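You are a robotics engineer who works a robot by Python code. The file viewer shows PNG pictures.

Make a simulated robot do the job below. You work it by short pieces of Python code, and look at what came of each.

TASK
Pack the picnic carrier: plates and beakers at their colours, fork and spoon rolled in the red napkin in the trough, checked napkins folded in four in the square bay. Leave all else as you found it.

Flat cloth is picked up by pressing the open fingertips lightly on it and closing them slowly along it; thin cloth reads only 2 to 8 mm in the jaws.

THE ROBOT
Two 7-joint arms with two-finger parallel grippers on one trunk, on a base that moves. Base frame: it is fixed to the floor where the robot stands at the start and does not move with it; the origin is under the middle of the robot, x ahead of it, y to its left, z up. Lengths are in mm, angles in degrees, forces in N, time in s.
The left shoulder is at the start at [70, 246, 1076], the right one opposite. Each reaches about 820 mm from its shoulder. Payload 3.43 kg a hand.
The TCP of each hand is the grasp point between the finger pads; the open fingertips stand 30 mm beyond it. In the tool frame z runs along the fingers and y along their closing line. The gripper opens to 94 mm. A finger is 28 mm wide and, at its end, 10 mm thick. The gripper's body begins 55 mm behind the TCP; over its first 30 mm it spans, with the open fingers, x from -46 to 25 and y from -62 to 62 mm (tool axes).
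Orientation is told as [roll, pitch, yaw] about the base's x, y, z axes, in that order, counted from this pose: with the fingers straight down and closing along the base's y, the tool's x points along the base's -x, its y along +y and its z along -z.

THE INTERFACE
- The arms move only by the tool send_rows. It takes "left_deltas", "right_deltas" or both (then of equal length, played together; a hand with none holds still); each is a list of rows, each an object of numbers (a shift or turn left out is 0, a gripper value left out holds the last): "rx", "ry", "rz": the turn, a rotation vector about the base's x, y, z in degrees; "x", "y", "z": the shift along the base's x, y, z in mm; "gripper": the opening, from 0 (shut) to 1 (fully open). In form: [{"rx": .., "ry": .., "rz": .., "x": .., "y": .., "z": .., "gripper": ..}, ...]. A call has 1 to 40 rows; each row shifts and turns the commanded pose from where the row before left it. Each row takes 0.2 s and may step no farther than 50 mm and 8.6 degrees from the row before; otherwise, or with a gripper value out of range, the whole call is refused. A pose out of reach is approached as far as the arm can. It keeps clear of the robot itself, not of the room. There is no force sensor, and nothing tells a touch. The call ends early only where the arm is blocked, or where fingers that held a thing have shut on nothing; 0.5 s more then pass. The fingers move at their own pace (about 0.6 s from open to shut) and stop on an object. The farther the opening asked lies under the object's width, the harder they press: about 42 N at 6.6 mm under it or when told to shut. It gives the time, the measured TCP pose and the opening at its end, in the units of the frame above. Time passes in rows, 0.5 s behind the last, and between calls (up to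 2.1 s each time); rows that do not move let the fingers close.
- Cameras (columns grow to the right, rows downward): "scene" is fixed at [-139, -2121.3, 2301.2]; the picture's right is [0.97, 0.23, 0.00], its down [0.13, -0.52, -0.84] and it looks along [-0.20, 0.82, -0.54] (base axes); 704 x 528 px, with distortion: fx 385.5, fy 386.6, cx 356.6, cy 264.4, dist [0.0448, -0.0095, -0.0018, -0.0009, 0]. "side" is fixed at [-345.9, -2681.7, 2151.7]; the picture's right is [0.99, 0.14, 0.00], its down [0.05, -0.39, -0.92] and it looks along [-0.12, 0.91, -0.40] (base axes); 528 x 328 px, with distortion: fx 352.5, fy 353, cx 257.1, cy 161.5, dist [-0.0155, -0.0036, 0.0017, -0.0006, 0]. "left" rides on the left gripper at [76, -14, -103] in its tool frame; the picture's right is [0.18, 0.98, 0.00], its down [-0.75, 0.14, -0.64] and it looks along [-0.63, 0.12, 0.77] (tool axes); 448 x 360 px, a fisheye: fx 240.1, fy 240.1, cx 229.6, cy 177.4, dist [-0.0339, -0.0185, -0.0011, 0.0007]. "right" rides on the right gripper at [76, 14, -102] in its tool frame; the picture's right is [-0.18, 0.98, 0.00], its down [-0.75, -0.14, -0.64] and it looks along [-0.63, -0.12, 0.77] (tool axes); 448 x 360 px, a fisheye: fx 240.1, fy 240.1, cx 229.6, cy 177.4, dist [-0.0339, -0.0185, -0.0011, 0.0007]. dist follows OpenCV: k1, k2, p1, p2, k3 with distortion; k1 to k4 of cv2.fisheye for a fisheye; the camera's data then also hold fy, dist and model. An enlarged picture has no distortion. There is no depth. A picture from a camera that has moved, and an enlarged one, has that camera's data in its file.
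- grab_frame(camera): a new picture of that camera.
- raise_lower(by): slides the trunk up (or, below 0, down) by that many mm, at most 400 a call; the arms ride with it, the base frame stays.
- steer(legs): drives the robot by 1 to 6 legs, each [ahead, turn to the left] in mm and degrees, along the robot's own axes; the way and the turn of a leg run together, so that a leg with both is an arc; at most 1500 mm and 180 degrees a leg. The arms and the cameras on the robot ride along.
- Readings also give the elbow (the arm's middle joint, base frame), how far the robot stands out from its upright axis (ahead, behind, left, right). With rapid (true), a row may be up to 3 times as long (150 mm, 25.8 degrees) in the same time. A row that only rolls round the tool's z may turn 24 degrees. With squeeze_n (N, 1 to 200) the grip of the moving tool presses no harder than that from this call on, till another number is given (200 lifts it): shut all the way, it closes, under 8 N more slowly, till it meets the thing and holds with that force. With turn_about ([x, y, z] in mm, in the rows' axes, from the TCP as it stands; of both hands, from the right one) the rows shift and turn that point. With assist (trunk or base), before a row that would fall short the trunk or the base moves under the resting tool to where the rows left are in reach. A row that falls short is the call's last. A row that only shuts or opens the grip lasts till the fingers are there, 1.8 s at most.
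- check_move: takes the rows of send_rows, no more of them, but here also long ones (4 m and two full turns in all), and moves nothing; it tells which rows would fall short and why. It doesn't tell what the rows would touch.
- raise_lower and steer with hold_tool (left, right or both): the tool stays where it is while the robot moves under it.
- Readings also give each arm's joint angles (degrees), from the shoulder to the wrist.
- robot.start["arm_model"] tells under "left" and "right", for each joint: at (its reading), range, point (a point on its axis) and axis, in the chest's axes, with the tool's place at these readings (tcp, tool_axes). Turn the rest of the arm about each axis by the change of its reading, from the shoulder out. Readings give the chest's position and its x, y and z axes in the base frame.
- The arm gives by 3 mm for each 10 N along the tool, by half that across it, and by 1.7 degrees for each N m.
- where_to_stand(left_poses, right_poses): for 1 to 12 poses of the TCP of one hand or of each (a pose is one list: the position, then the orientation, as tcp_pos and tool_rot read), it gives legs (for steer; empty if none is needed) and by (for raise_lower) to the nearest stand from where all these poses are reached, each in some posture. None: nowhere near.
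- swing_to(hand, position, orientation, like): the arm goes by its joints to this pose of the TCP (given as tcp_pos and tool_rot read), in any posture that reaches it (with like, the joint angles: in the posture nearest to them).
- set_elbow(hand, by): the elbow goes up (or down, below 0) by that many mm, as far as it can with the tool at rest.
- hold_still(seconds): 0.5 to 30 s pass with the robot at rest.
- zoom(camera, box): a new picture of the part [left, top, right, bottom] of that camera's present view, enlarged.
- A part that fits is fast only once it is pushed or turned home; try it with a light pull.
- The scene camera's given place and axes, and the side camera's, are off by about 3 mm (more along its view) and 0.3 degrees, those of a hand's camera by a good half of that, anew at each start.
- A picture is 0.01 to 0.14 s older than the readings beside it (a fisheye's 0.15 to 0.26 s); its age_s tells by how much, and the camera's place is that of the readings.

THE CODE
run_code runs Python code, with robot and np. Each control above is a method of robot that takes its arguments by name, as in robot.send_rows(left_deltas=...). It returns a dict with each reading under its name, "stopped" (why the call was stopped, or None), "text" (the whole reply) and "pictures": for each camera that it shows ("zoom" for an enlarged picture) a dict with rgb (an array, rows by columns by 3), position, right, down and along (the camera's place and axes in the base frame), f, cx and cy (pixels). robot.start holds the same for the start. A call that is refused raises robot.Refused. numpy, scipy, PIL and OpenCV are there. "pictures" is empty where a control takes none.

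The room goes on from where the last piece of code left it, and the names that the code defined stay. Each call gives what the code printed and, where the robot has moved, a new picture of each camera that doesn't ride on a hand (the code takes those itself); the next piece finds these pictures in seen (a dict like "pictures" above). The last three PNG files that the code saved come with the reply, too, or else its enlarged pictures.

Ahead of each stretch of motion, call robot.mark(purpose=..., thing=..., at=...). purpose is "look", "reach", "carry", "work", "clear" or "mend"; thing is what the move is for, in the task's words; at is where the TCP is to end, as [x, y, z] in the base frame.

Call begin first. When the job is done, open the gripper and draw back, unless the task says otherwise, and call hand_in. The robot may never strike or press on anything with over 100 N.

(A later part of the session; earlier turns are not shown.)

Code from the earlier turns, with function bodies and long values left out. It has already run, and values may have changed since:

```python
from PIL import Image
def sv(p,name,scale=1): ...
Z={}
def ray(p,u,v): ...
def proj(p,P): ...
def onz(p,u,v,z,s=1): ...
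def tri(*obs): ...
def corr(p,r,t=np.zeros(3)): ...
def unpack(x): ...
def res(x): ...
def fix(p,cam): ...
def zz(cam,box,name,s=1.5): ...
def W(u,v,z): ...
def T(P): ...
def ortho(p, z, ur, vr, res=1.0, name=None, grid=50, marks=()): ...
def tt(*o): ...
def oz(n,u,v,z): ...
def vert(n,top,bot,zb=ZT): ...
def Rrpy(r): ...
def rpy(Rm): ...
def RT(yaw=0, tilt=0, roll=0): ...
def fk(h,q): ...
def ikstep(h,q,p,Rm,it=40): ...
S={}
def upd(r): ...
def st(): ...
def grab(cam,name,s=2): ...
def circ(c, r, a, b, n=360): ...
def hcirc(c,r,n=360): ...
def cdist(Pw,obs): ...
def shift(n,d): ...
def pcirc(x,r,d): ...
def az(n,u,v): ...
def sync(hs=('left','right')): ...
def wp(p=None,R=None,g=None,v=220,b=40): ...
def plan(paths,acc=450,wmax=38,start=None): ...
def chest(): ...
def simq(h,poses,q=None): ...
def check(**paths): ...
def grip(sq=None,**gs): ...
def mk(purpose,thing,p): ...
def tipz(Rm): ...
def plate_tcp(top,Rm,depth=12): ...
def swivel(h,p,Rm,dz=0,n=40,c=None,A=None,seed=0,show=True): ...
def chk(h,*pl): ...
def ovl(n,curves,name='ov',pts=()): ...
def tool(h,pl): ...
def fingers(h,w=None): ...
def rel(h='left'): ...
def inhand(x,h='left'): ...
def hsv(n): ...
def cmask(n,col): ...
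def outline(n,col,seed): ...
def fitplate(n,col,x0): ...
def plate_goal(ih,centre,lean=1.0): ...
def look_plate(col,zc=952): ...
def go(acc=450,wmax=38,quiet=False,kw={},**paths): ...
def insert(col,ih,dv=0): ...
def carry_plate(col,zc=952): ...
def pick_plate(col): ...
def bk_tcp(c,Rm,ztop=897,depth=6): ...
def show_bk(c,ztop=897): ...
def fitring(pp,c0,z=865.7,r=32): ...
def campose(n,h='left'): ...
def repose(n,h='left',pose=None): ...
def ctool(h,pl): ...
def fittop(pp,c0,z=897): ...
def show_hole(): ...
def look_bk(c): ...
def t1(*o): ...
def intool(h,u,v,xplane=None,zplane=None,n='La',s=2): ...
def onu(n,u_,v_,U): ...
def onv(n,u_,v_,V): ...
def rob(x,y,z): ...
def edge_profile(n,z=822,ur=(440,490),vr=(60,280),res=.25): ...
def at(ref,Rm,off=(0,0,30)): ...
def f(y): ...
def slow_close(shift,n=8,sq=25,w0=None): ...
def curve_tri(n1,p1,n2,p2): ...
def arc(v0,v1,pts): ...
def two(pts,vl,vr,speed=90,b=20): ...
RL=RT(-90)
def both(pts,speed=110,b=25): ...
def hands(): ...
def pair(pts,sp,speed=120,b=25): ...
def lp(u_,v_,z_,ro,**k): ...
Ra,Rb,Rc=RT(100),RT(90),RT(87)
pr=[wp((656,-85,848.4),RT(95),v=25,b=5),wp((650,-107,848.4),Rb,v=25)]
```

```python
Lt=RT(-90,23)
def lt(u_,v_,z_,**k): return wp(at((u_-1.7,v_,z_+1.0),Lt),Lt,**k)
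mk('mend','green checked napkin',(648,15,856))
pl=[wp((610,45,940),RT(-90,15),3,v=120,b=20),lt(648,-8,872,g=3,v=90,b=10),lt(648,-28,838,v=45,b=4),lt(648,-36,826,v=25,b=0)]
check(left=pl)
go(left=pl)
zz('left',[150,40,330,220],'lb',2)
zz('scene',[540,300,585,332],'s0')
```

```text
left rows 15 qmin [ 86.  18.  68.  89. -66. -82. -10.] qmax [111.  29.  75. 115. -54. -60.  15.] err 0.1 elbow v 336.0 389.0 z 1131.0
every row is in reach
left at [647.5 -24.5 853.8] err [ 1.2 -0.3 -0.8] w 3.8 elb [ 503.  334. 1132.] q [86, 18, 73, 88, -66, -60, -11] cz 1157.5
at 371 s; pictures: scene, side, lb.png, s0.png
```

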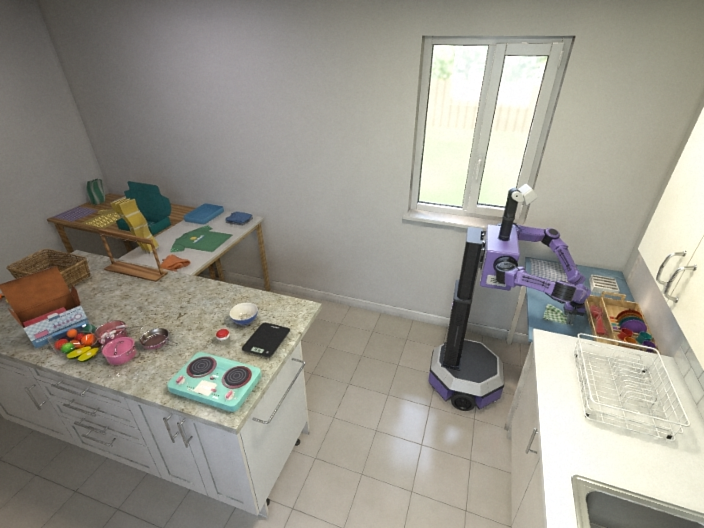

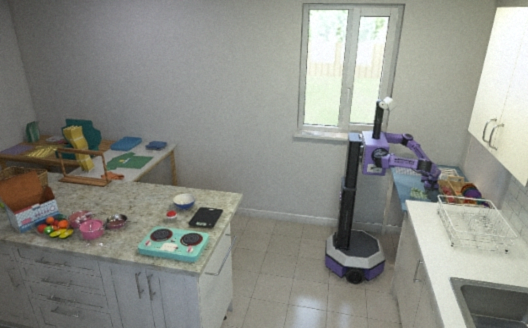

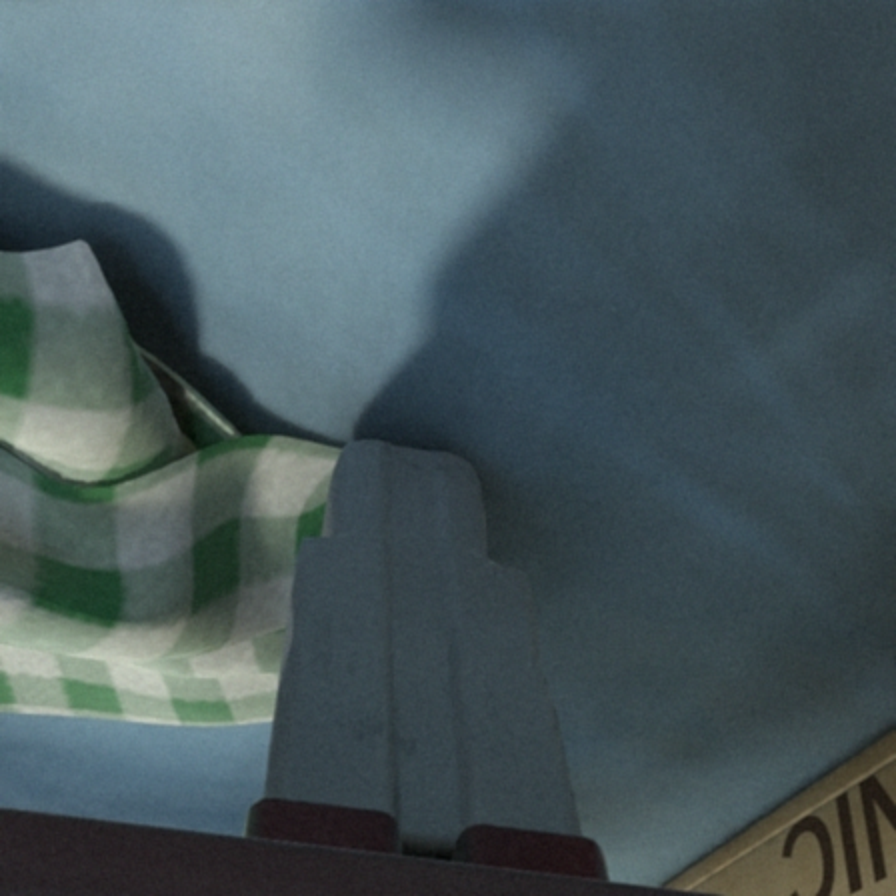

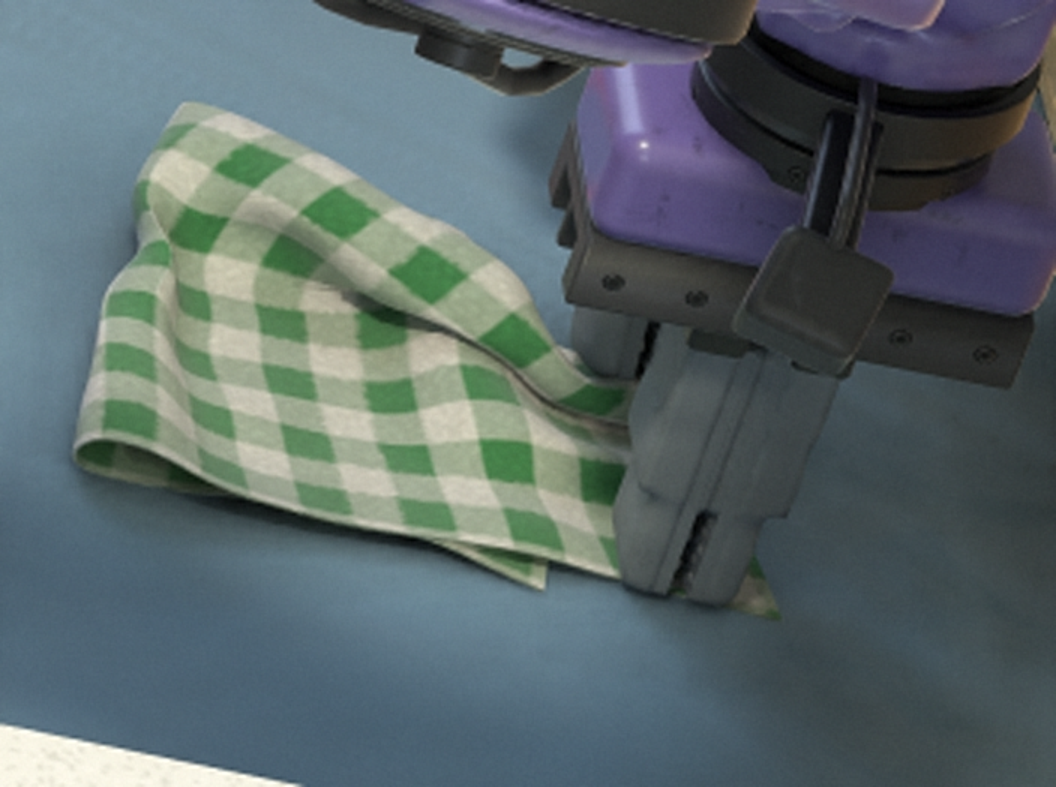

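```python
Lt=RT(-90,30)
pl=[lt(648,-41,834,v=25,b=2),lt(648,-48,833,v=25,b=2),lt(648,-48,826.6,v=20,b=0),lt(648,2,826.6,v=35,b=0)]
check(left=pl)
go(left=pl)
zz('left',[150,40,330,220],'lb',2)
zz('scene',[540,300,585,332],'s0')
```

```text
left rows 15 qmin [ 83.  19.  74.  89. -67. -59. -20.] qmax [ 86.  29.  76.  94. -66. -54. -12.] err 0.2 elbow v 339.0 386.0 z 1116.0
every row is in reach
left at [648.2  16.9 853. ] err [ 1.9 -0.1 -0.6] w 2.9 elb [ 481.  386. 1116.] q [83, 29, 76, 94, -65, -56, -21] cz 1156.2
at 375 s; pictures: scene, side, lb.png, s0.png
```

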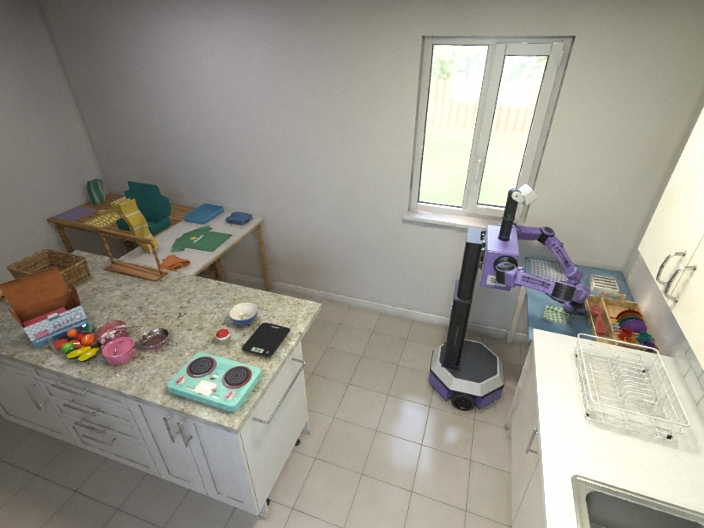

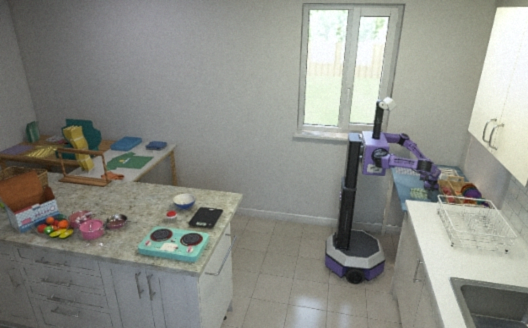

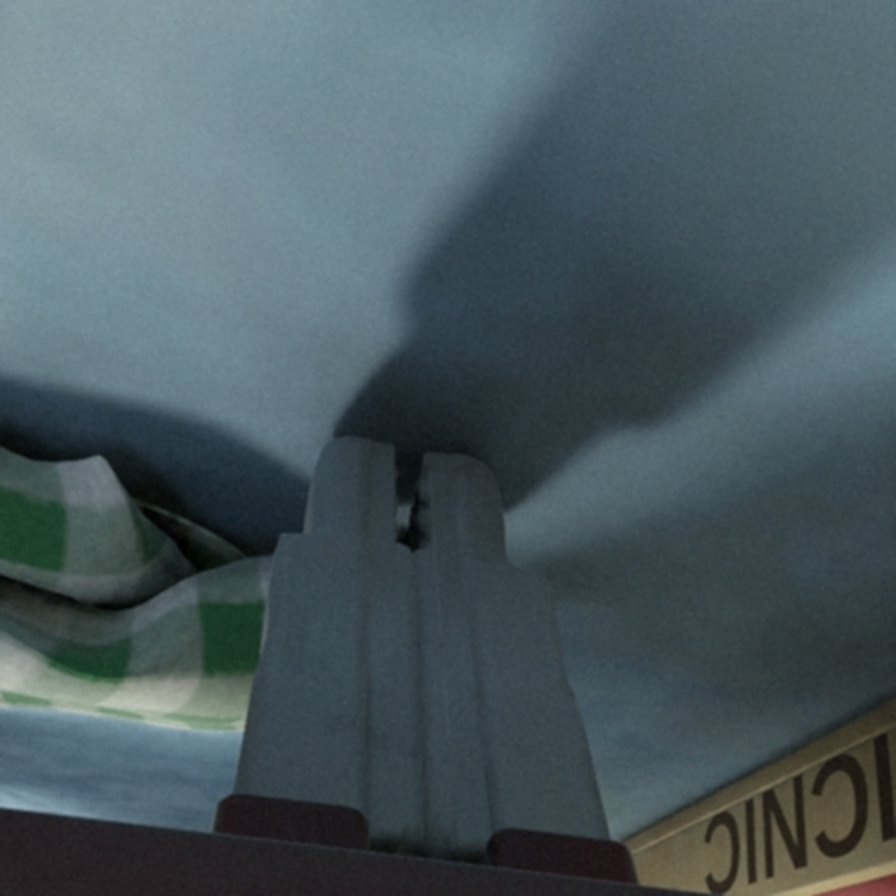

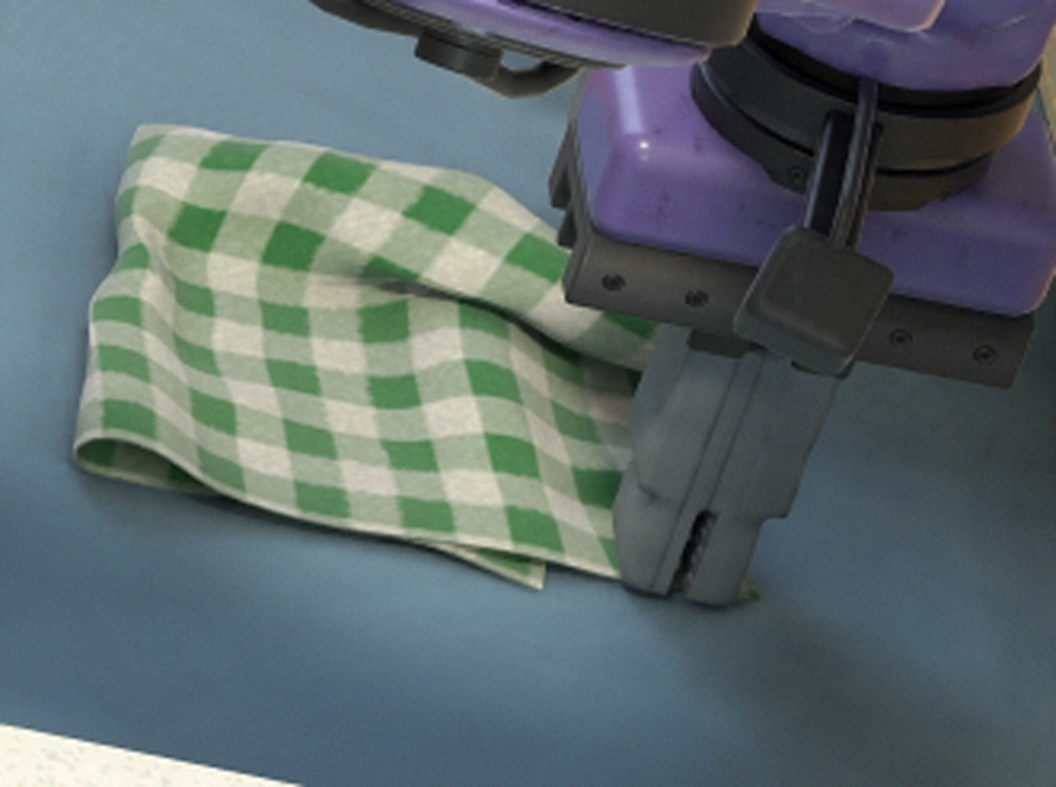

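```python
Rp=RT(90,0,2.5)
mk('mend','green checked napkin',(659,-104,849))
pl=[lt(648,10,845,v=50,b=6),wp((635,70,940),RT(-90,15),30,v=130,b=20),wp((610,110,990),RL,50,v=130)]
r0=rel('right')
pr=[wp(r0+[0,0,4],Rb,3,v=50,b=0),wp(at((656,-105,829),Rp),Rp,29,v=130,b=1),wp(at((658,-104,829),Rp),Rp,29,v=130)]
check(left=pl,right=pr)
go(left=pl,right=pr)
zz('right',[150,60,300,200],'rb',2)
repose('rb','right') if False else None
grab('right','R0'); repose('R0','right',(np.array(S['right_tcp_pos']),Rrpy(S['right_tool_rot'])))
ortho(Z['R0'],822,(590,700),(-150,-30),0.2,'ob',grid=10)
zz('scene',[540,300,585,332],'s0')
```

```text
left rows 10 qmin [ 84.  30.  69.  95. -65. -92. -20.] qmax [113.  33.  77. 108. -47. -56.   5.] err 0.1 elbow v 390.0 404.0 z 1120.0
right rows 10 qmin [102.  34.  57.  99. -65. -77.  -5.] qmax [102.  36.  58. 103. -60. -74.  -3.] err 0.1 elbow v -369.0 -362.0 z 1192.0
every row is in reach
left at [612.1 109.1 989.2] err [ 2.1 -0.9 -0.8] w 50.9 elb [ 460.  401. 1247.] q [113, 32, 69, 108, -47, -92, 5] cz 1157.2
right at [ 659.  -104.8  858.2] err [-0.3 -0.8 -0.8] w 29.4 elb [ 510. -362. 1195.] q [102, 34, 58, 100, -60, -76, -5] cz 1157.2
at 377 s; pictures: scene, side, R0.png, ob.png, s0.png
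```

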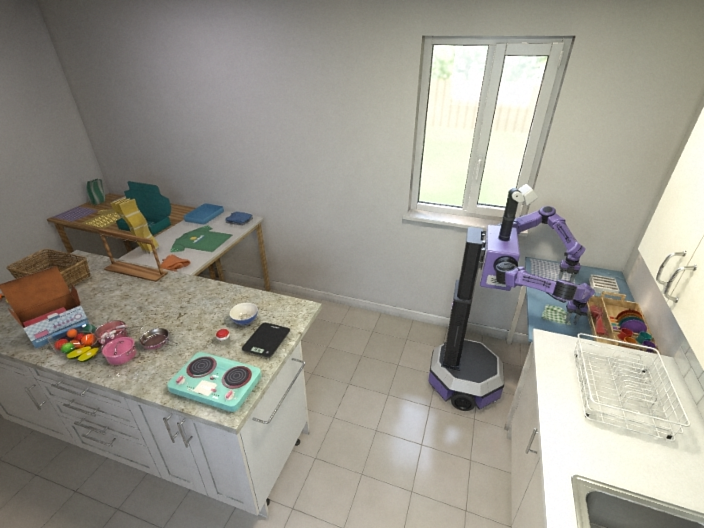

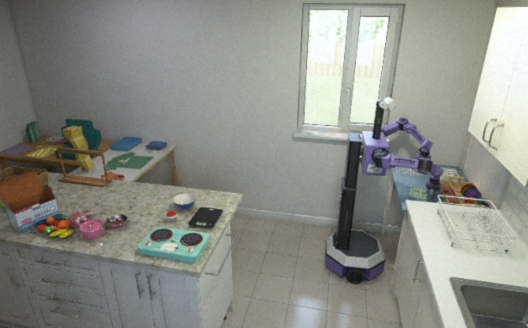

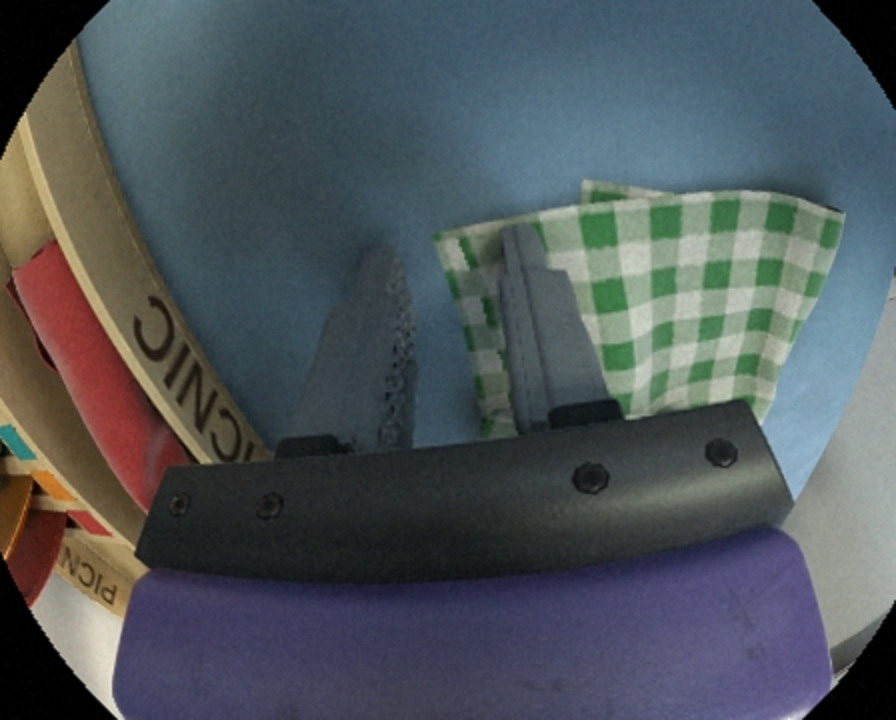

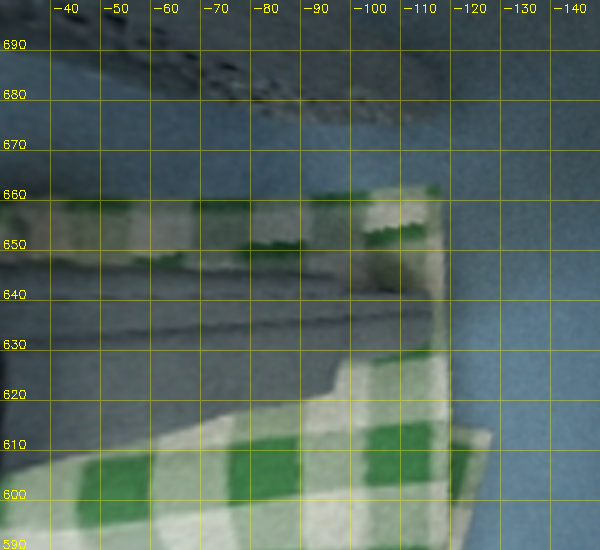

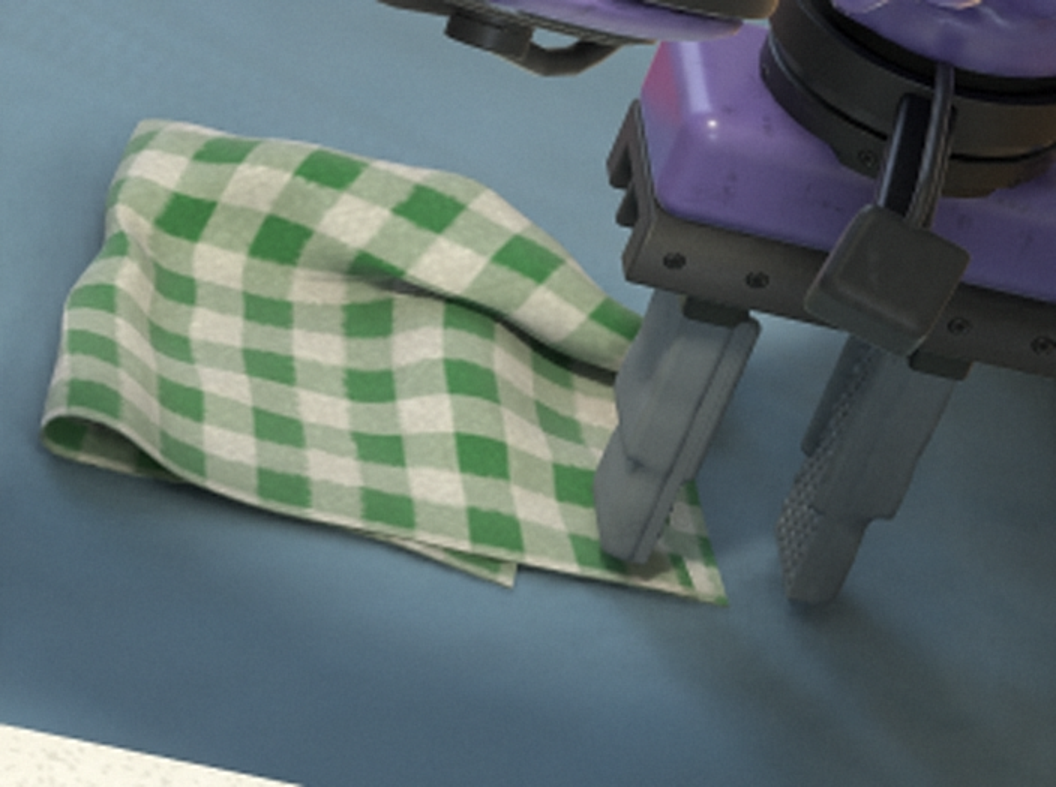

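```python
pr=[wp(at((651,-103,826),Rp),Rp,29,v=30,b=2),wp(at((651,-103,818.8),Rp),Rp,29,v=25)]
go(right=pr)
slow_close(dict(right=(0,0,0)),n=9,sq=30)
zz('right',[150,60,300,200],'rb',2)
zz('scene',[540,300,585,332],'s0')
```

```text
right at [ 652.5 -102.9  851.4] err [0.2 0.1 2.6] w 29.4 elb [ 511. -362. 1193.] q [102, 34, 57, 100, -61, -75, -4] cz 1157.4
right width 1.9 at [ 652.3 -102.8  851.6] None
at 386 s; pictures: scene, side, rb.png, s0.png
```

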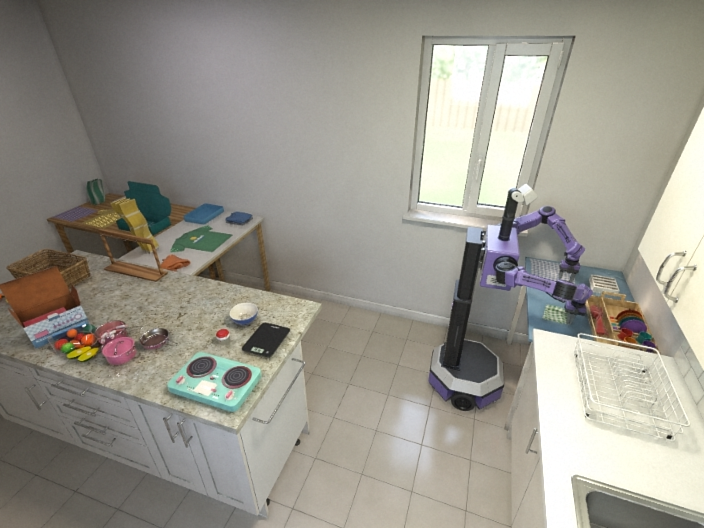

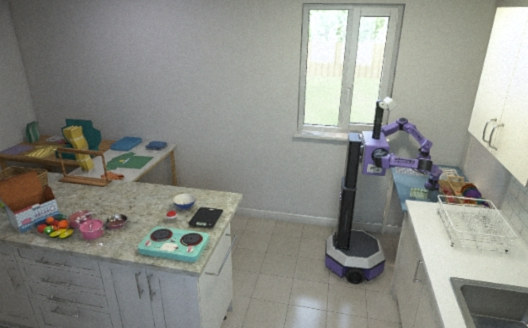

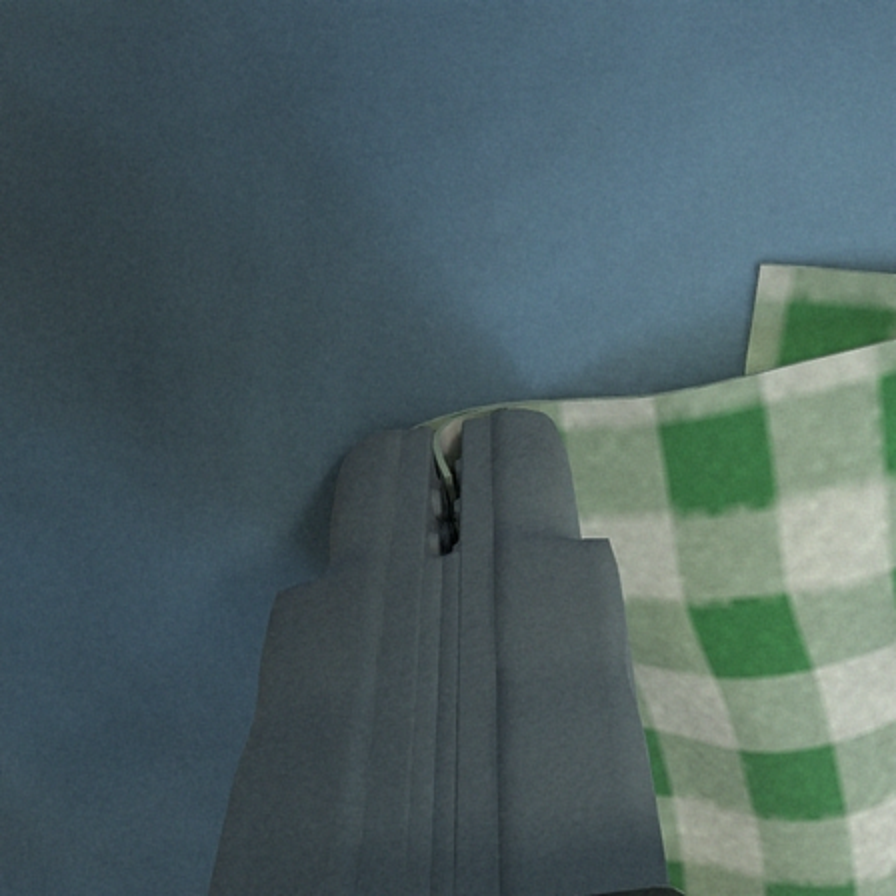

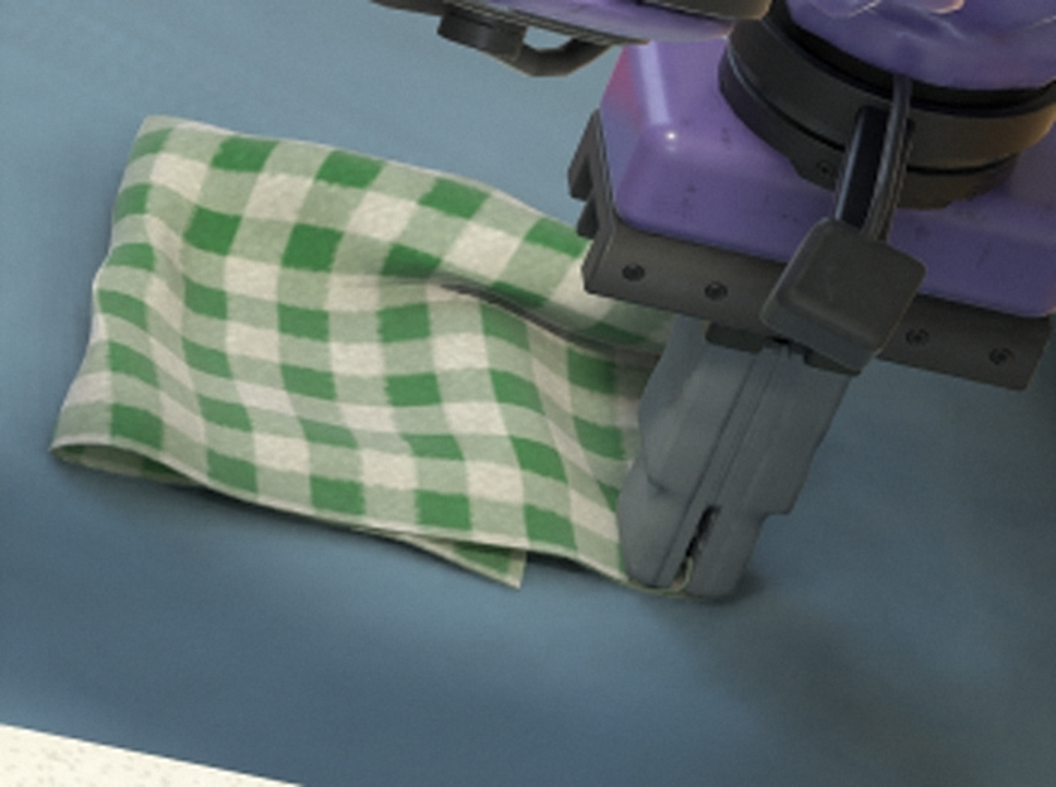

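```python
pr=[wp(at((648,-103,842),Rp),Rp,v=30)]
go(right=pr)
zz('right',[150,60,300,200],'rb',2)
zz('scene',[555,305,585,327],'s0')
```

```text
right at [ 649.4 -103.1  870.3] err [ 0.1 -0.1 -1.7] w 1.9 elb [ 506. -367. 1201.] q [104, 35, 58, 102, -59, -78, -3] cz 1157.5
at 388 s; pictures: scene, side, rb.png, s0.png
```

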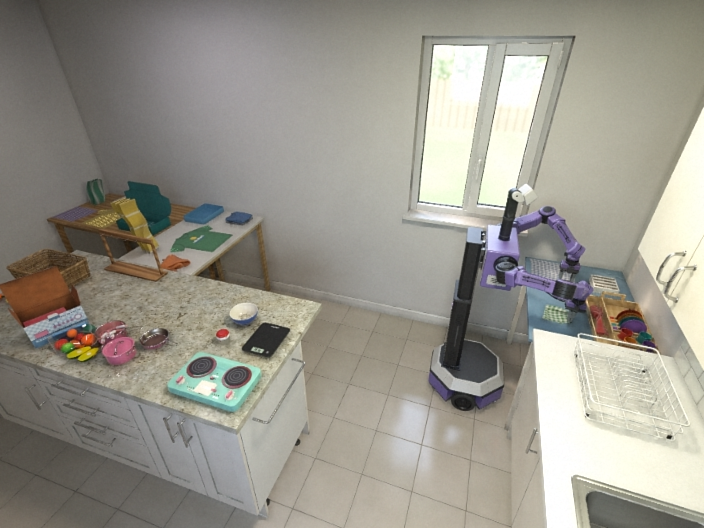

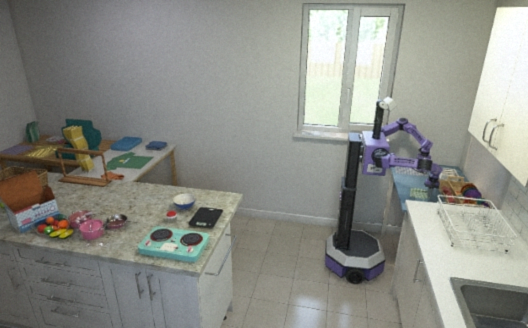

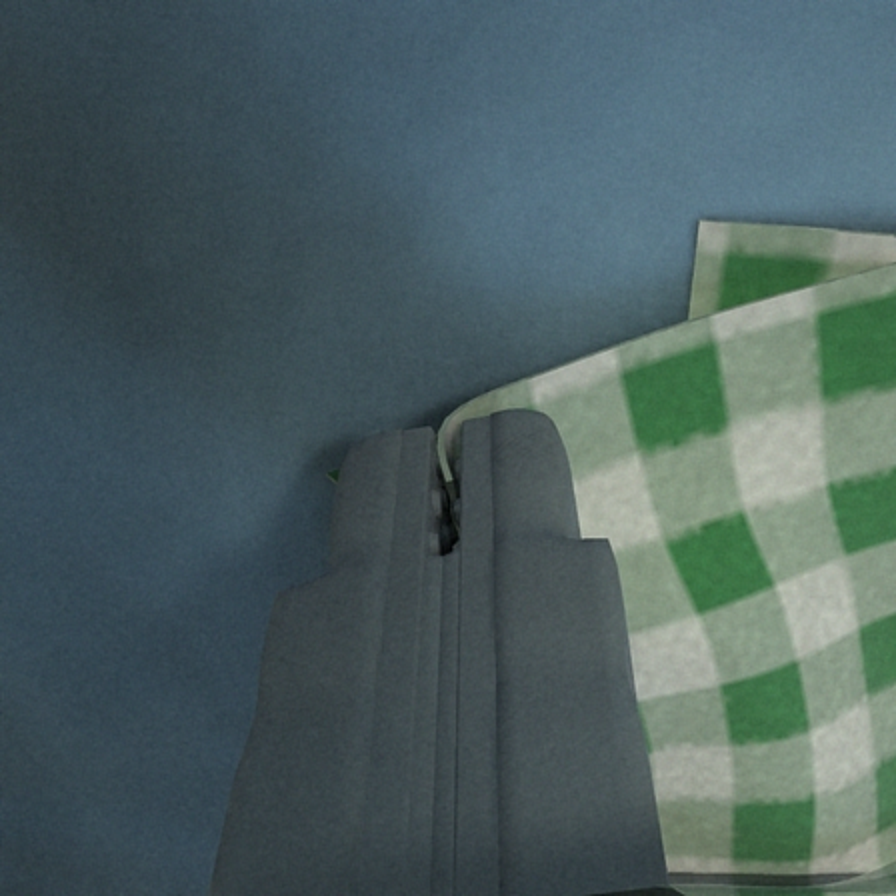

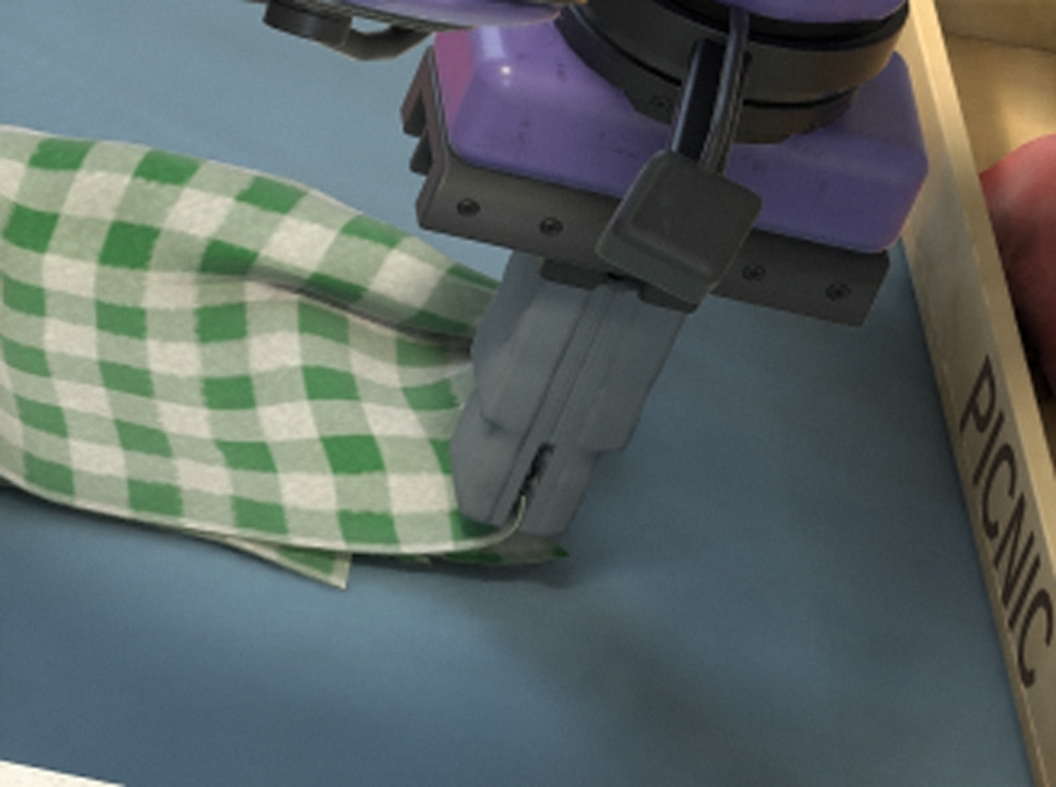

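```python
st()
zz('scene',[540,300,585,332],'a1')
zz('side',[400,177,440,203],'a2')
hands()
```

```text
left T [612.  109.7 988.7] rot [0.0, 0.0, -95.6] w 50.9 elb [ 460.  401. 1247.] q [112, 32, 69, 108, -47, -92, 5]
right T [ 649.4 -103.1  870.3] rot [2.4, 0.1, 84.2] w 1.9 elb [ 506. -367. 1201.] q [104, 35, 58, 102, -59, -78, -3]
base [167.   7.] 3.1 chest z 1157.5 t 387.5 stopped None
at 388 s; pictures: a1.png, a2.png, both.png
```

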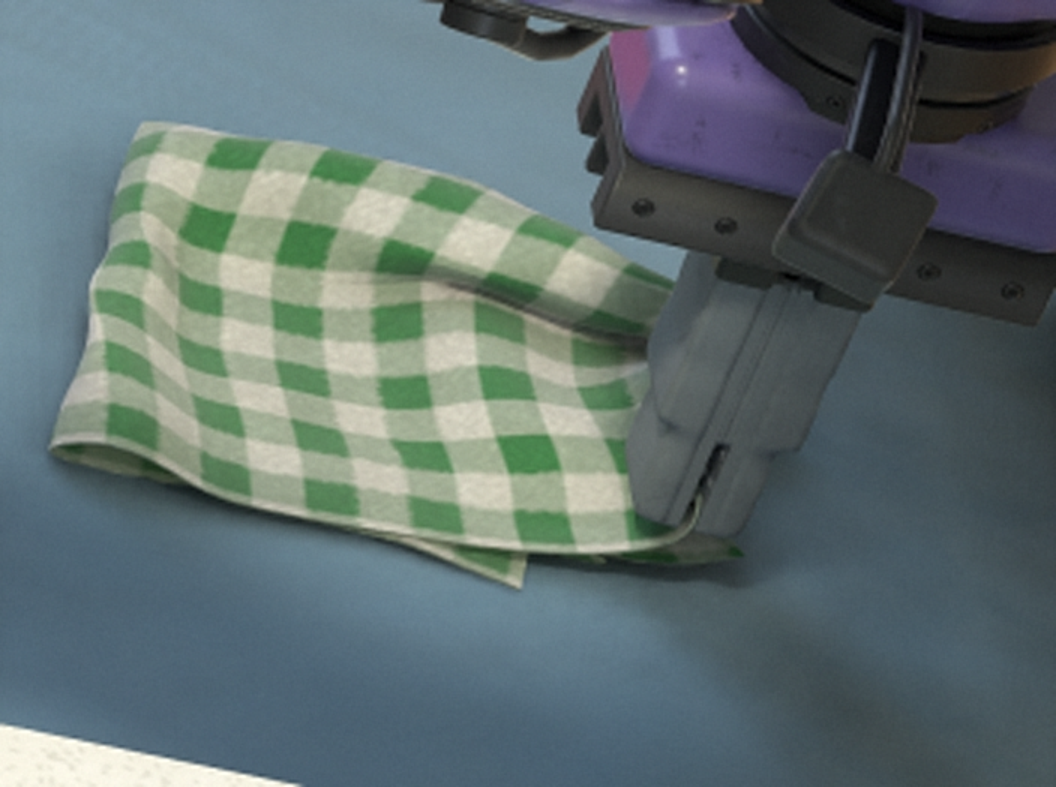

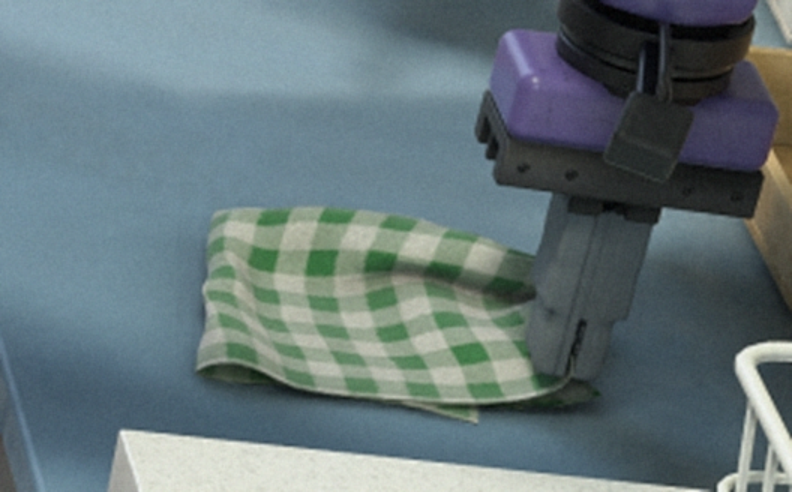

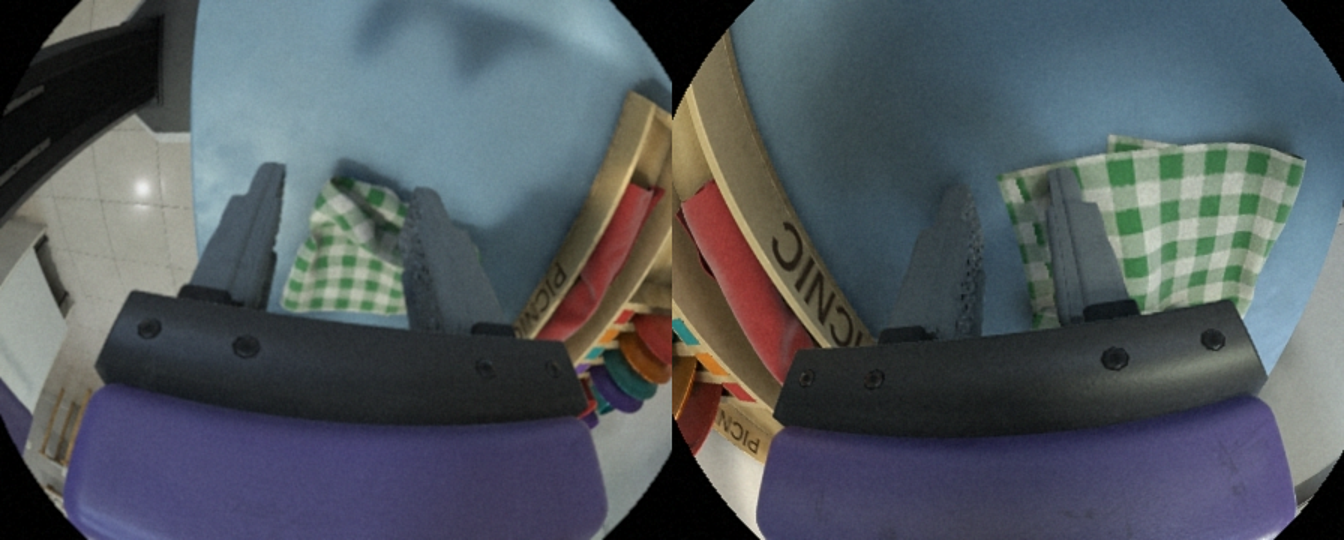

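```python
zz('scene',[500,230,680,365],'ov')
grab('left','L0'); grab('right','R0'); hands()
```

```text
at 388 s; pictures: L0.png, R0.png, both.png
```

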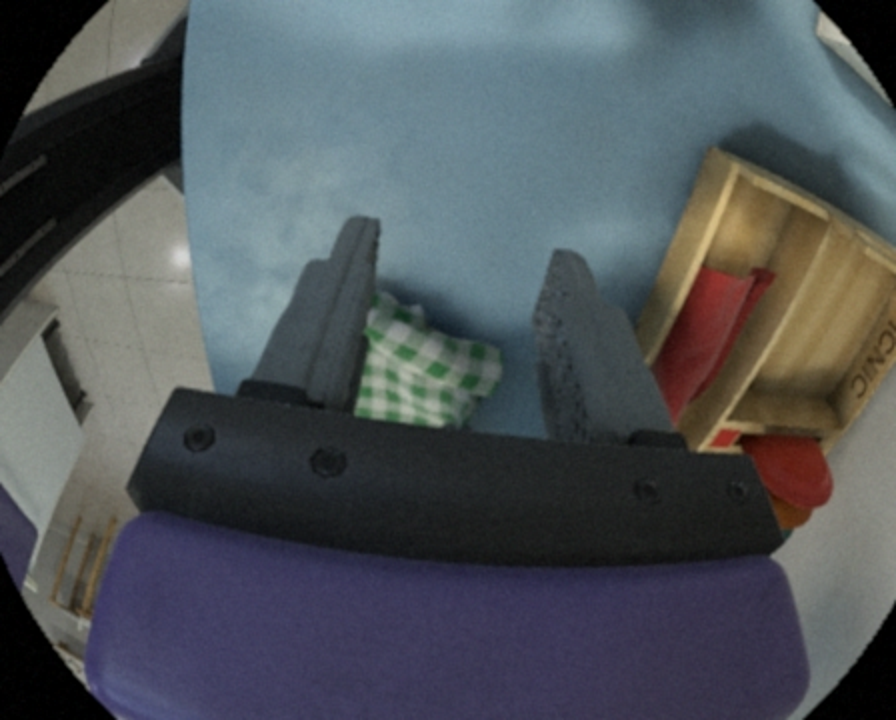

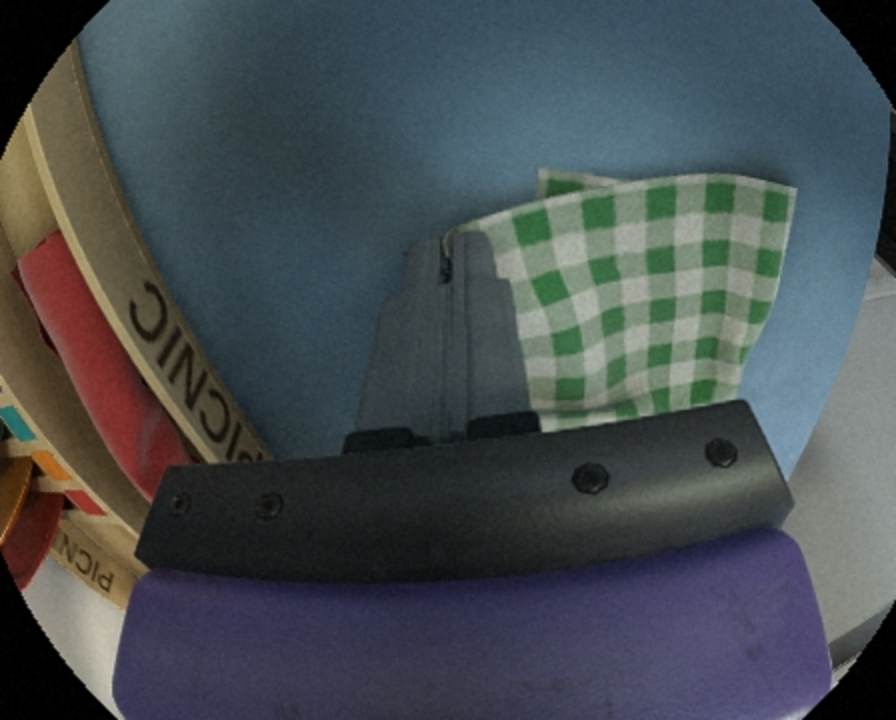

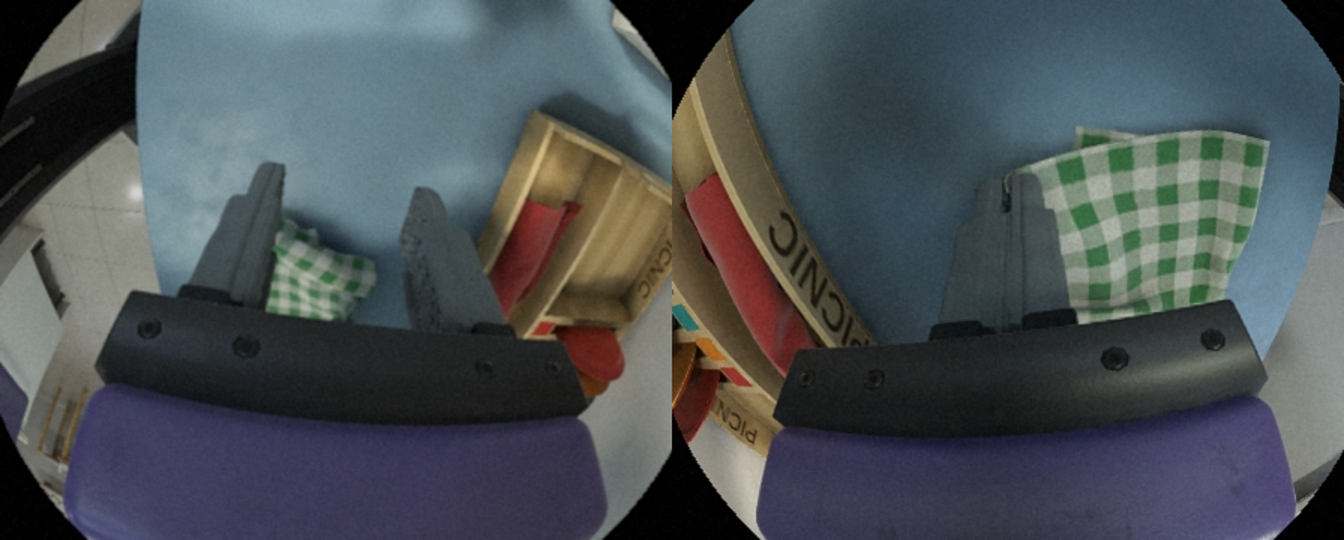

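View ov.png

```text
The path ov.png is not an absolute path, it should start with `/`. Maybe you meant /ov.png?
```

```python
import os; print(os.getcwd())
zz('scene',[500,230,680,365],'ov')
zz('left',[175,135,275,220],'lb',2)
```

```text
/workdir/runs/start0
at 388 s; pictures: ov.png, lb.png
```

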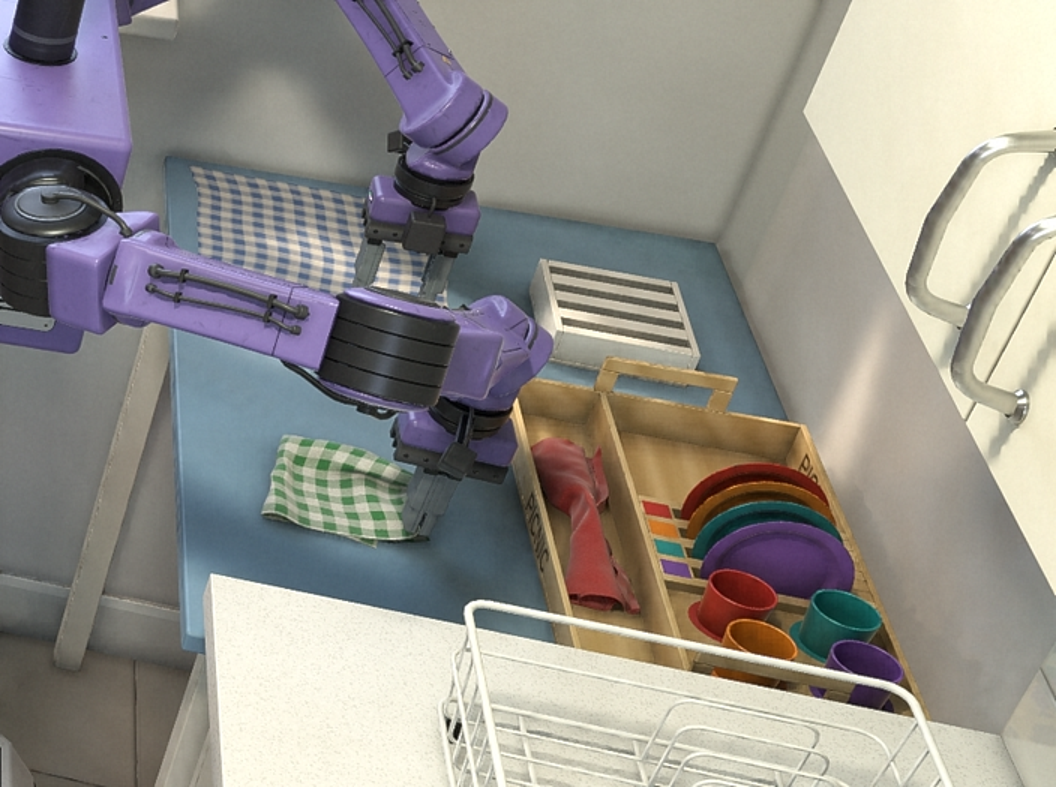

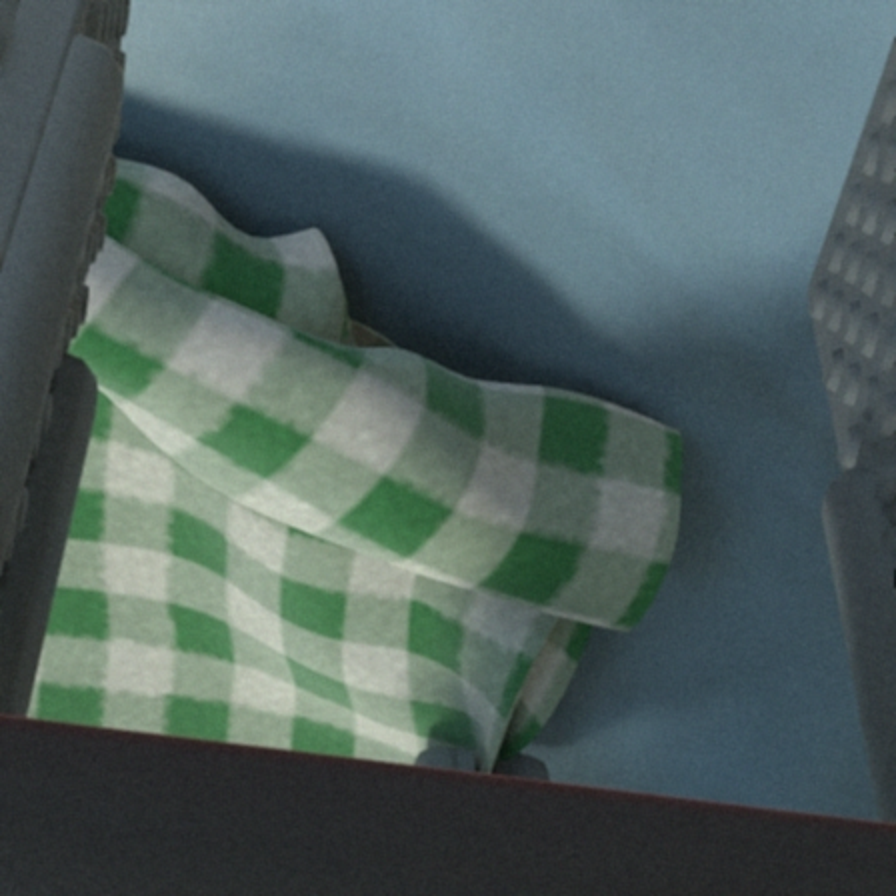

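```python
zz('scene',[400,100,704,400],'ov')
zz('side',[290,40,528,260],'ov2')
for h in ('left','right'):
    m=robot.start['arm_model'][h]
    print(h,[ (j['range']) for j in (m['joints'] if 'joints' in m else m)] if isinstance(m,dict) and 'joints' in m else m)
print([k for k in S.keys()])
```

```text
left {'at': [152.21, 52.3, 39.44, 96.09, -20.42, -111.71, 64.46], 'range': [[-66.0, 170.0], [-23.0, 147.0], [-147.0, 147.0], [2.0, 144.0], [-164.0, 164.0], [-164.0, 164.0], [-172.0, 172.0]], 'point': [[69.8, 177.0, 0.1], [69.8, 246.2, 0.1], [94.6, 315.0, 47.1], [179.5, 463.8, 159.3], [285.3, 435.6, 178.4], [485.9, 328.6, 184.5], [485.9, 328.6, 129.5]], 'axis': [[0.0, -1.0, 0.0], [-0.8848, 0.0, 0.466], [-0.285, -0.7912, -0.5411], [0.2773, 0.4724, -0.8367], [-0.8821, 0.4702, -0.0269], [-0.7813, -0.3734, 0.5002], [0.0002, -0.0003, 1.0]], 'slides': [False, False, False, False, False, False, False], 'tcp': [485.9, 328.7, -5.5], 'tool_axes': [[-1.0, 0.0001, 0.0002], [0.0001, 1.0, 0.0003], [-0.0002, 0.0003, -1.0]]}
right {'at': [150.14, 32.04, 66.04, 114.37, -8.89, -101.26, 99.71], 'range': [[-66.0, 170.0], [-23.0, 147.0], [-147.0, 147.0], [2.0, 144.0], [-164.0, 164.0], [-164.0, 164.0], [-172.0, 172.0]], 'point': [[69.8, -177.1, 0.1], [69.8, -246.3, 0.1], [106.5, -292.4, 63.9], [209.6, -377.0, 219.4], [267.5, -282.9, 230.8], [350.8, -72.6, 207.0], [350.9, -72.6, 152.0]], 'axis': [[0.0, -1.0, 0.0], [0.8673, 0.0, -0.4977], [0.4219, -0.5305, 0.7352], [-0.6854, 0.3442, 0.6417], [0.3665, 0.9245, -0.1044], [0.8539, 0.1461, -0.4996], [0.0009, -0.001, -1.0]], 'slides': [False, False, False, False, False, False, False], 'tcp': [351.0, -72.8, 17.0], 'tool_axes': [[-1.0, -0.0005, -0.0009], [-0.0005, 1.0, -0.001], [0.0009, -0.001, -1.0]]}
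['stopped', 't', 'left_tcp_pos', 'left_tool_rot', 'left_gripper_width', 'left_joint angles', 'left_elbow', 'right_tcp_pos', 'right_tool_rot', 'right_gripper_width', 'right_joint angles', 'right_elbow', 'trunk travel left (down, up)', 'robot x, y, heading', 'stands out', 'chest position', 'chest axes', 'arm_model', "left joints allow a turn about the tool's z of", 'left hand out of reach, approached as far as the arm can', "right joints allow a turn about the tool's z of"]
at 388 s; pictures: ov.png, ov2.png
```

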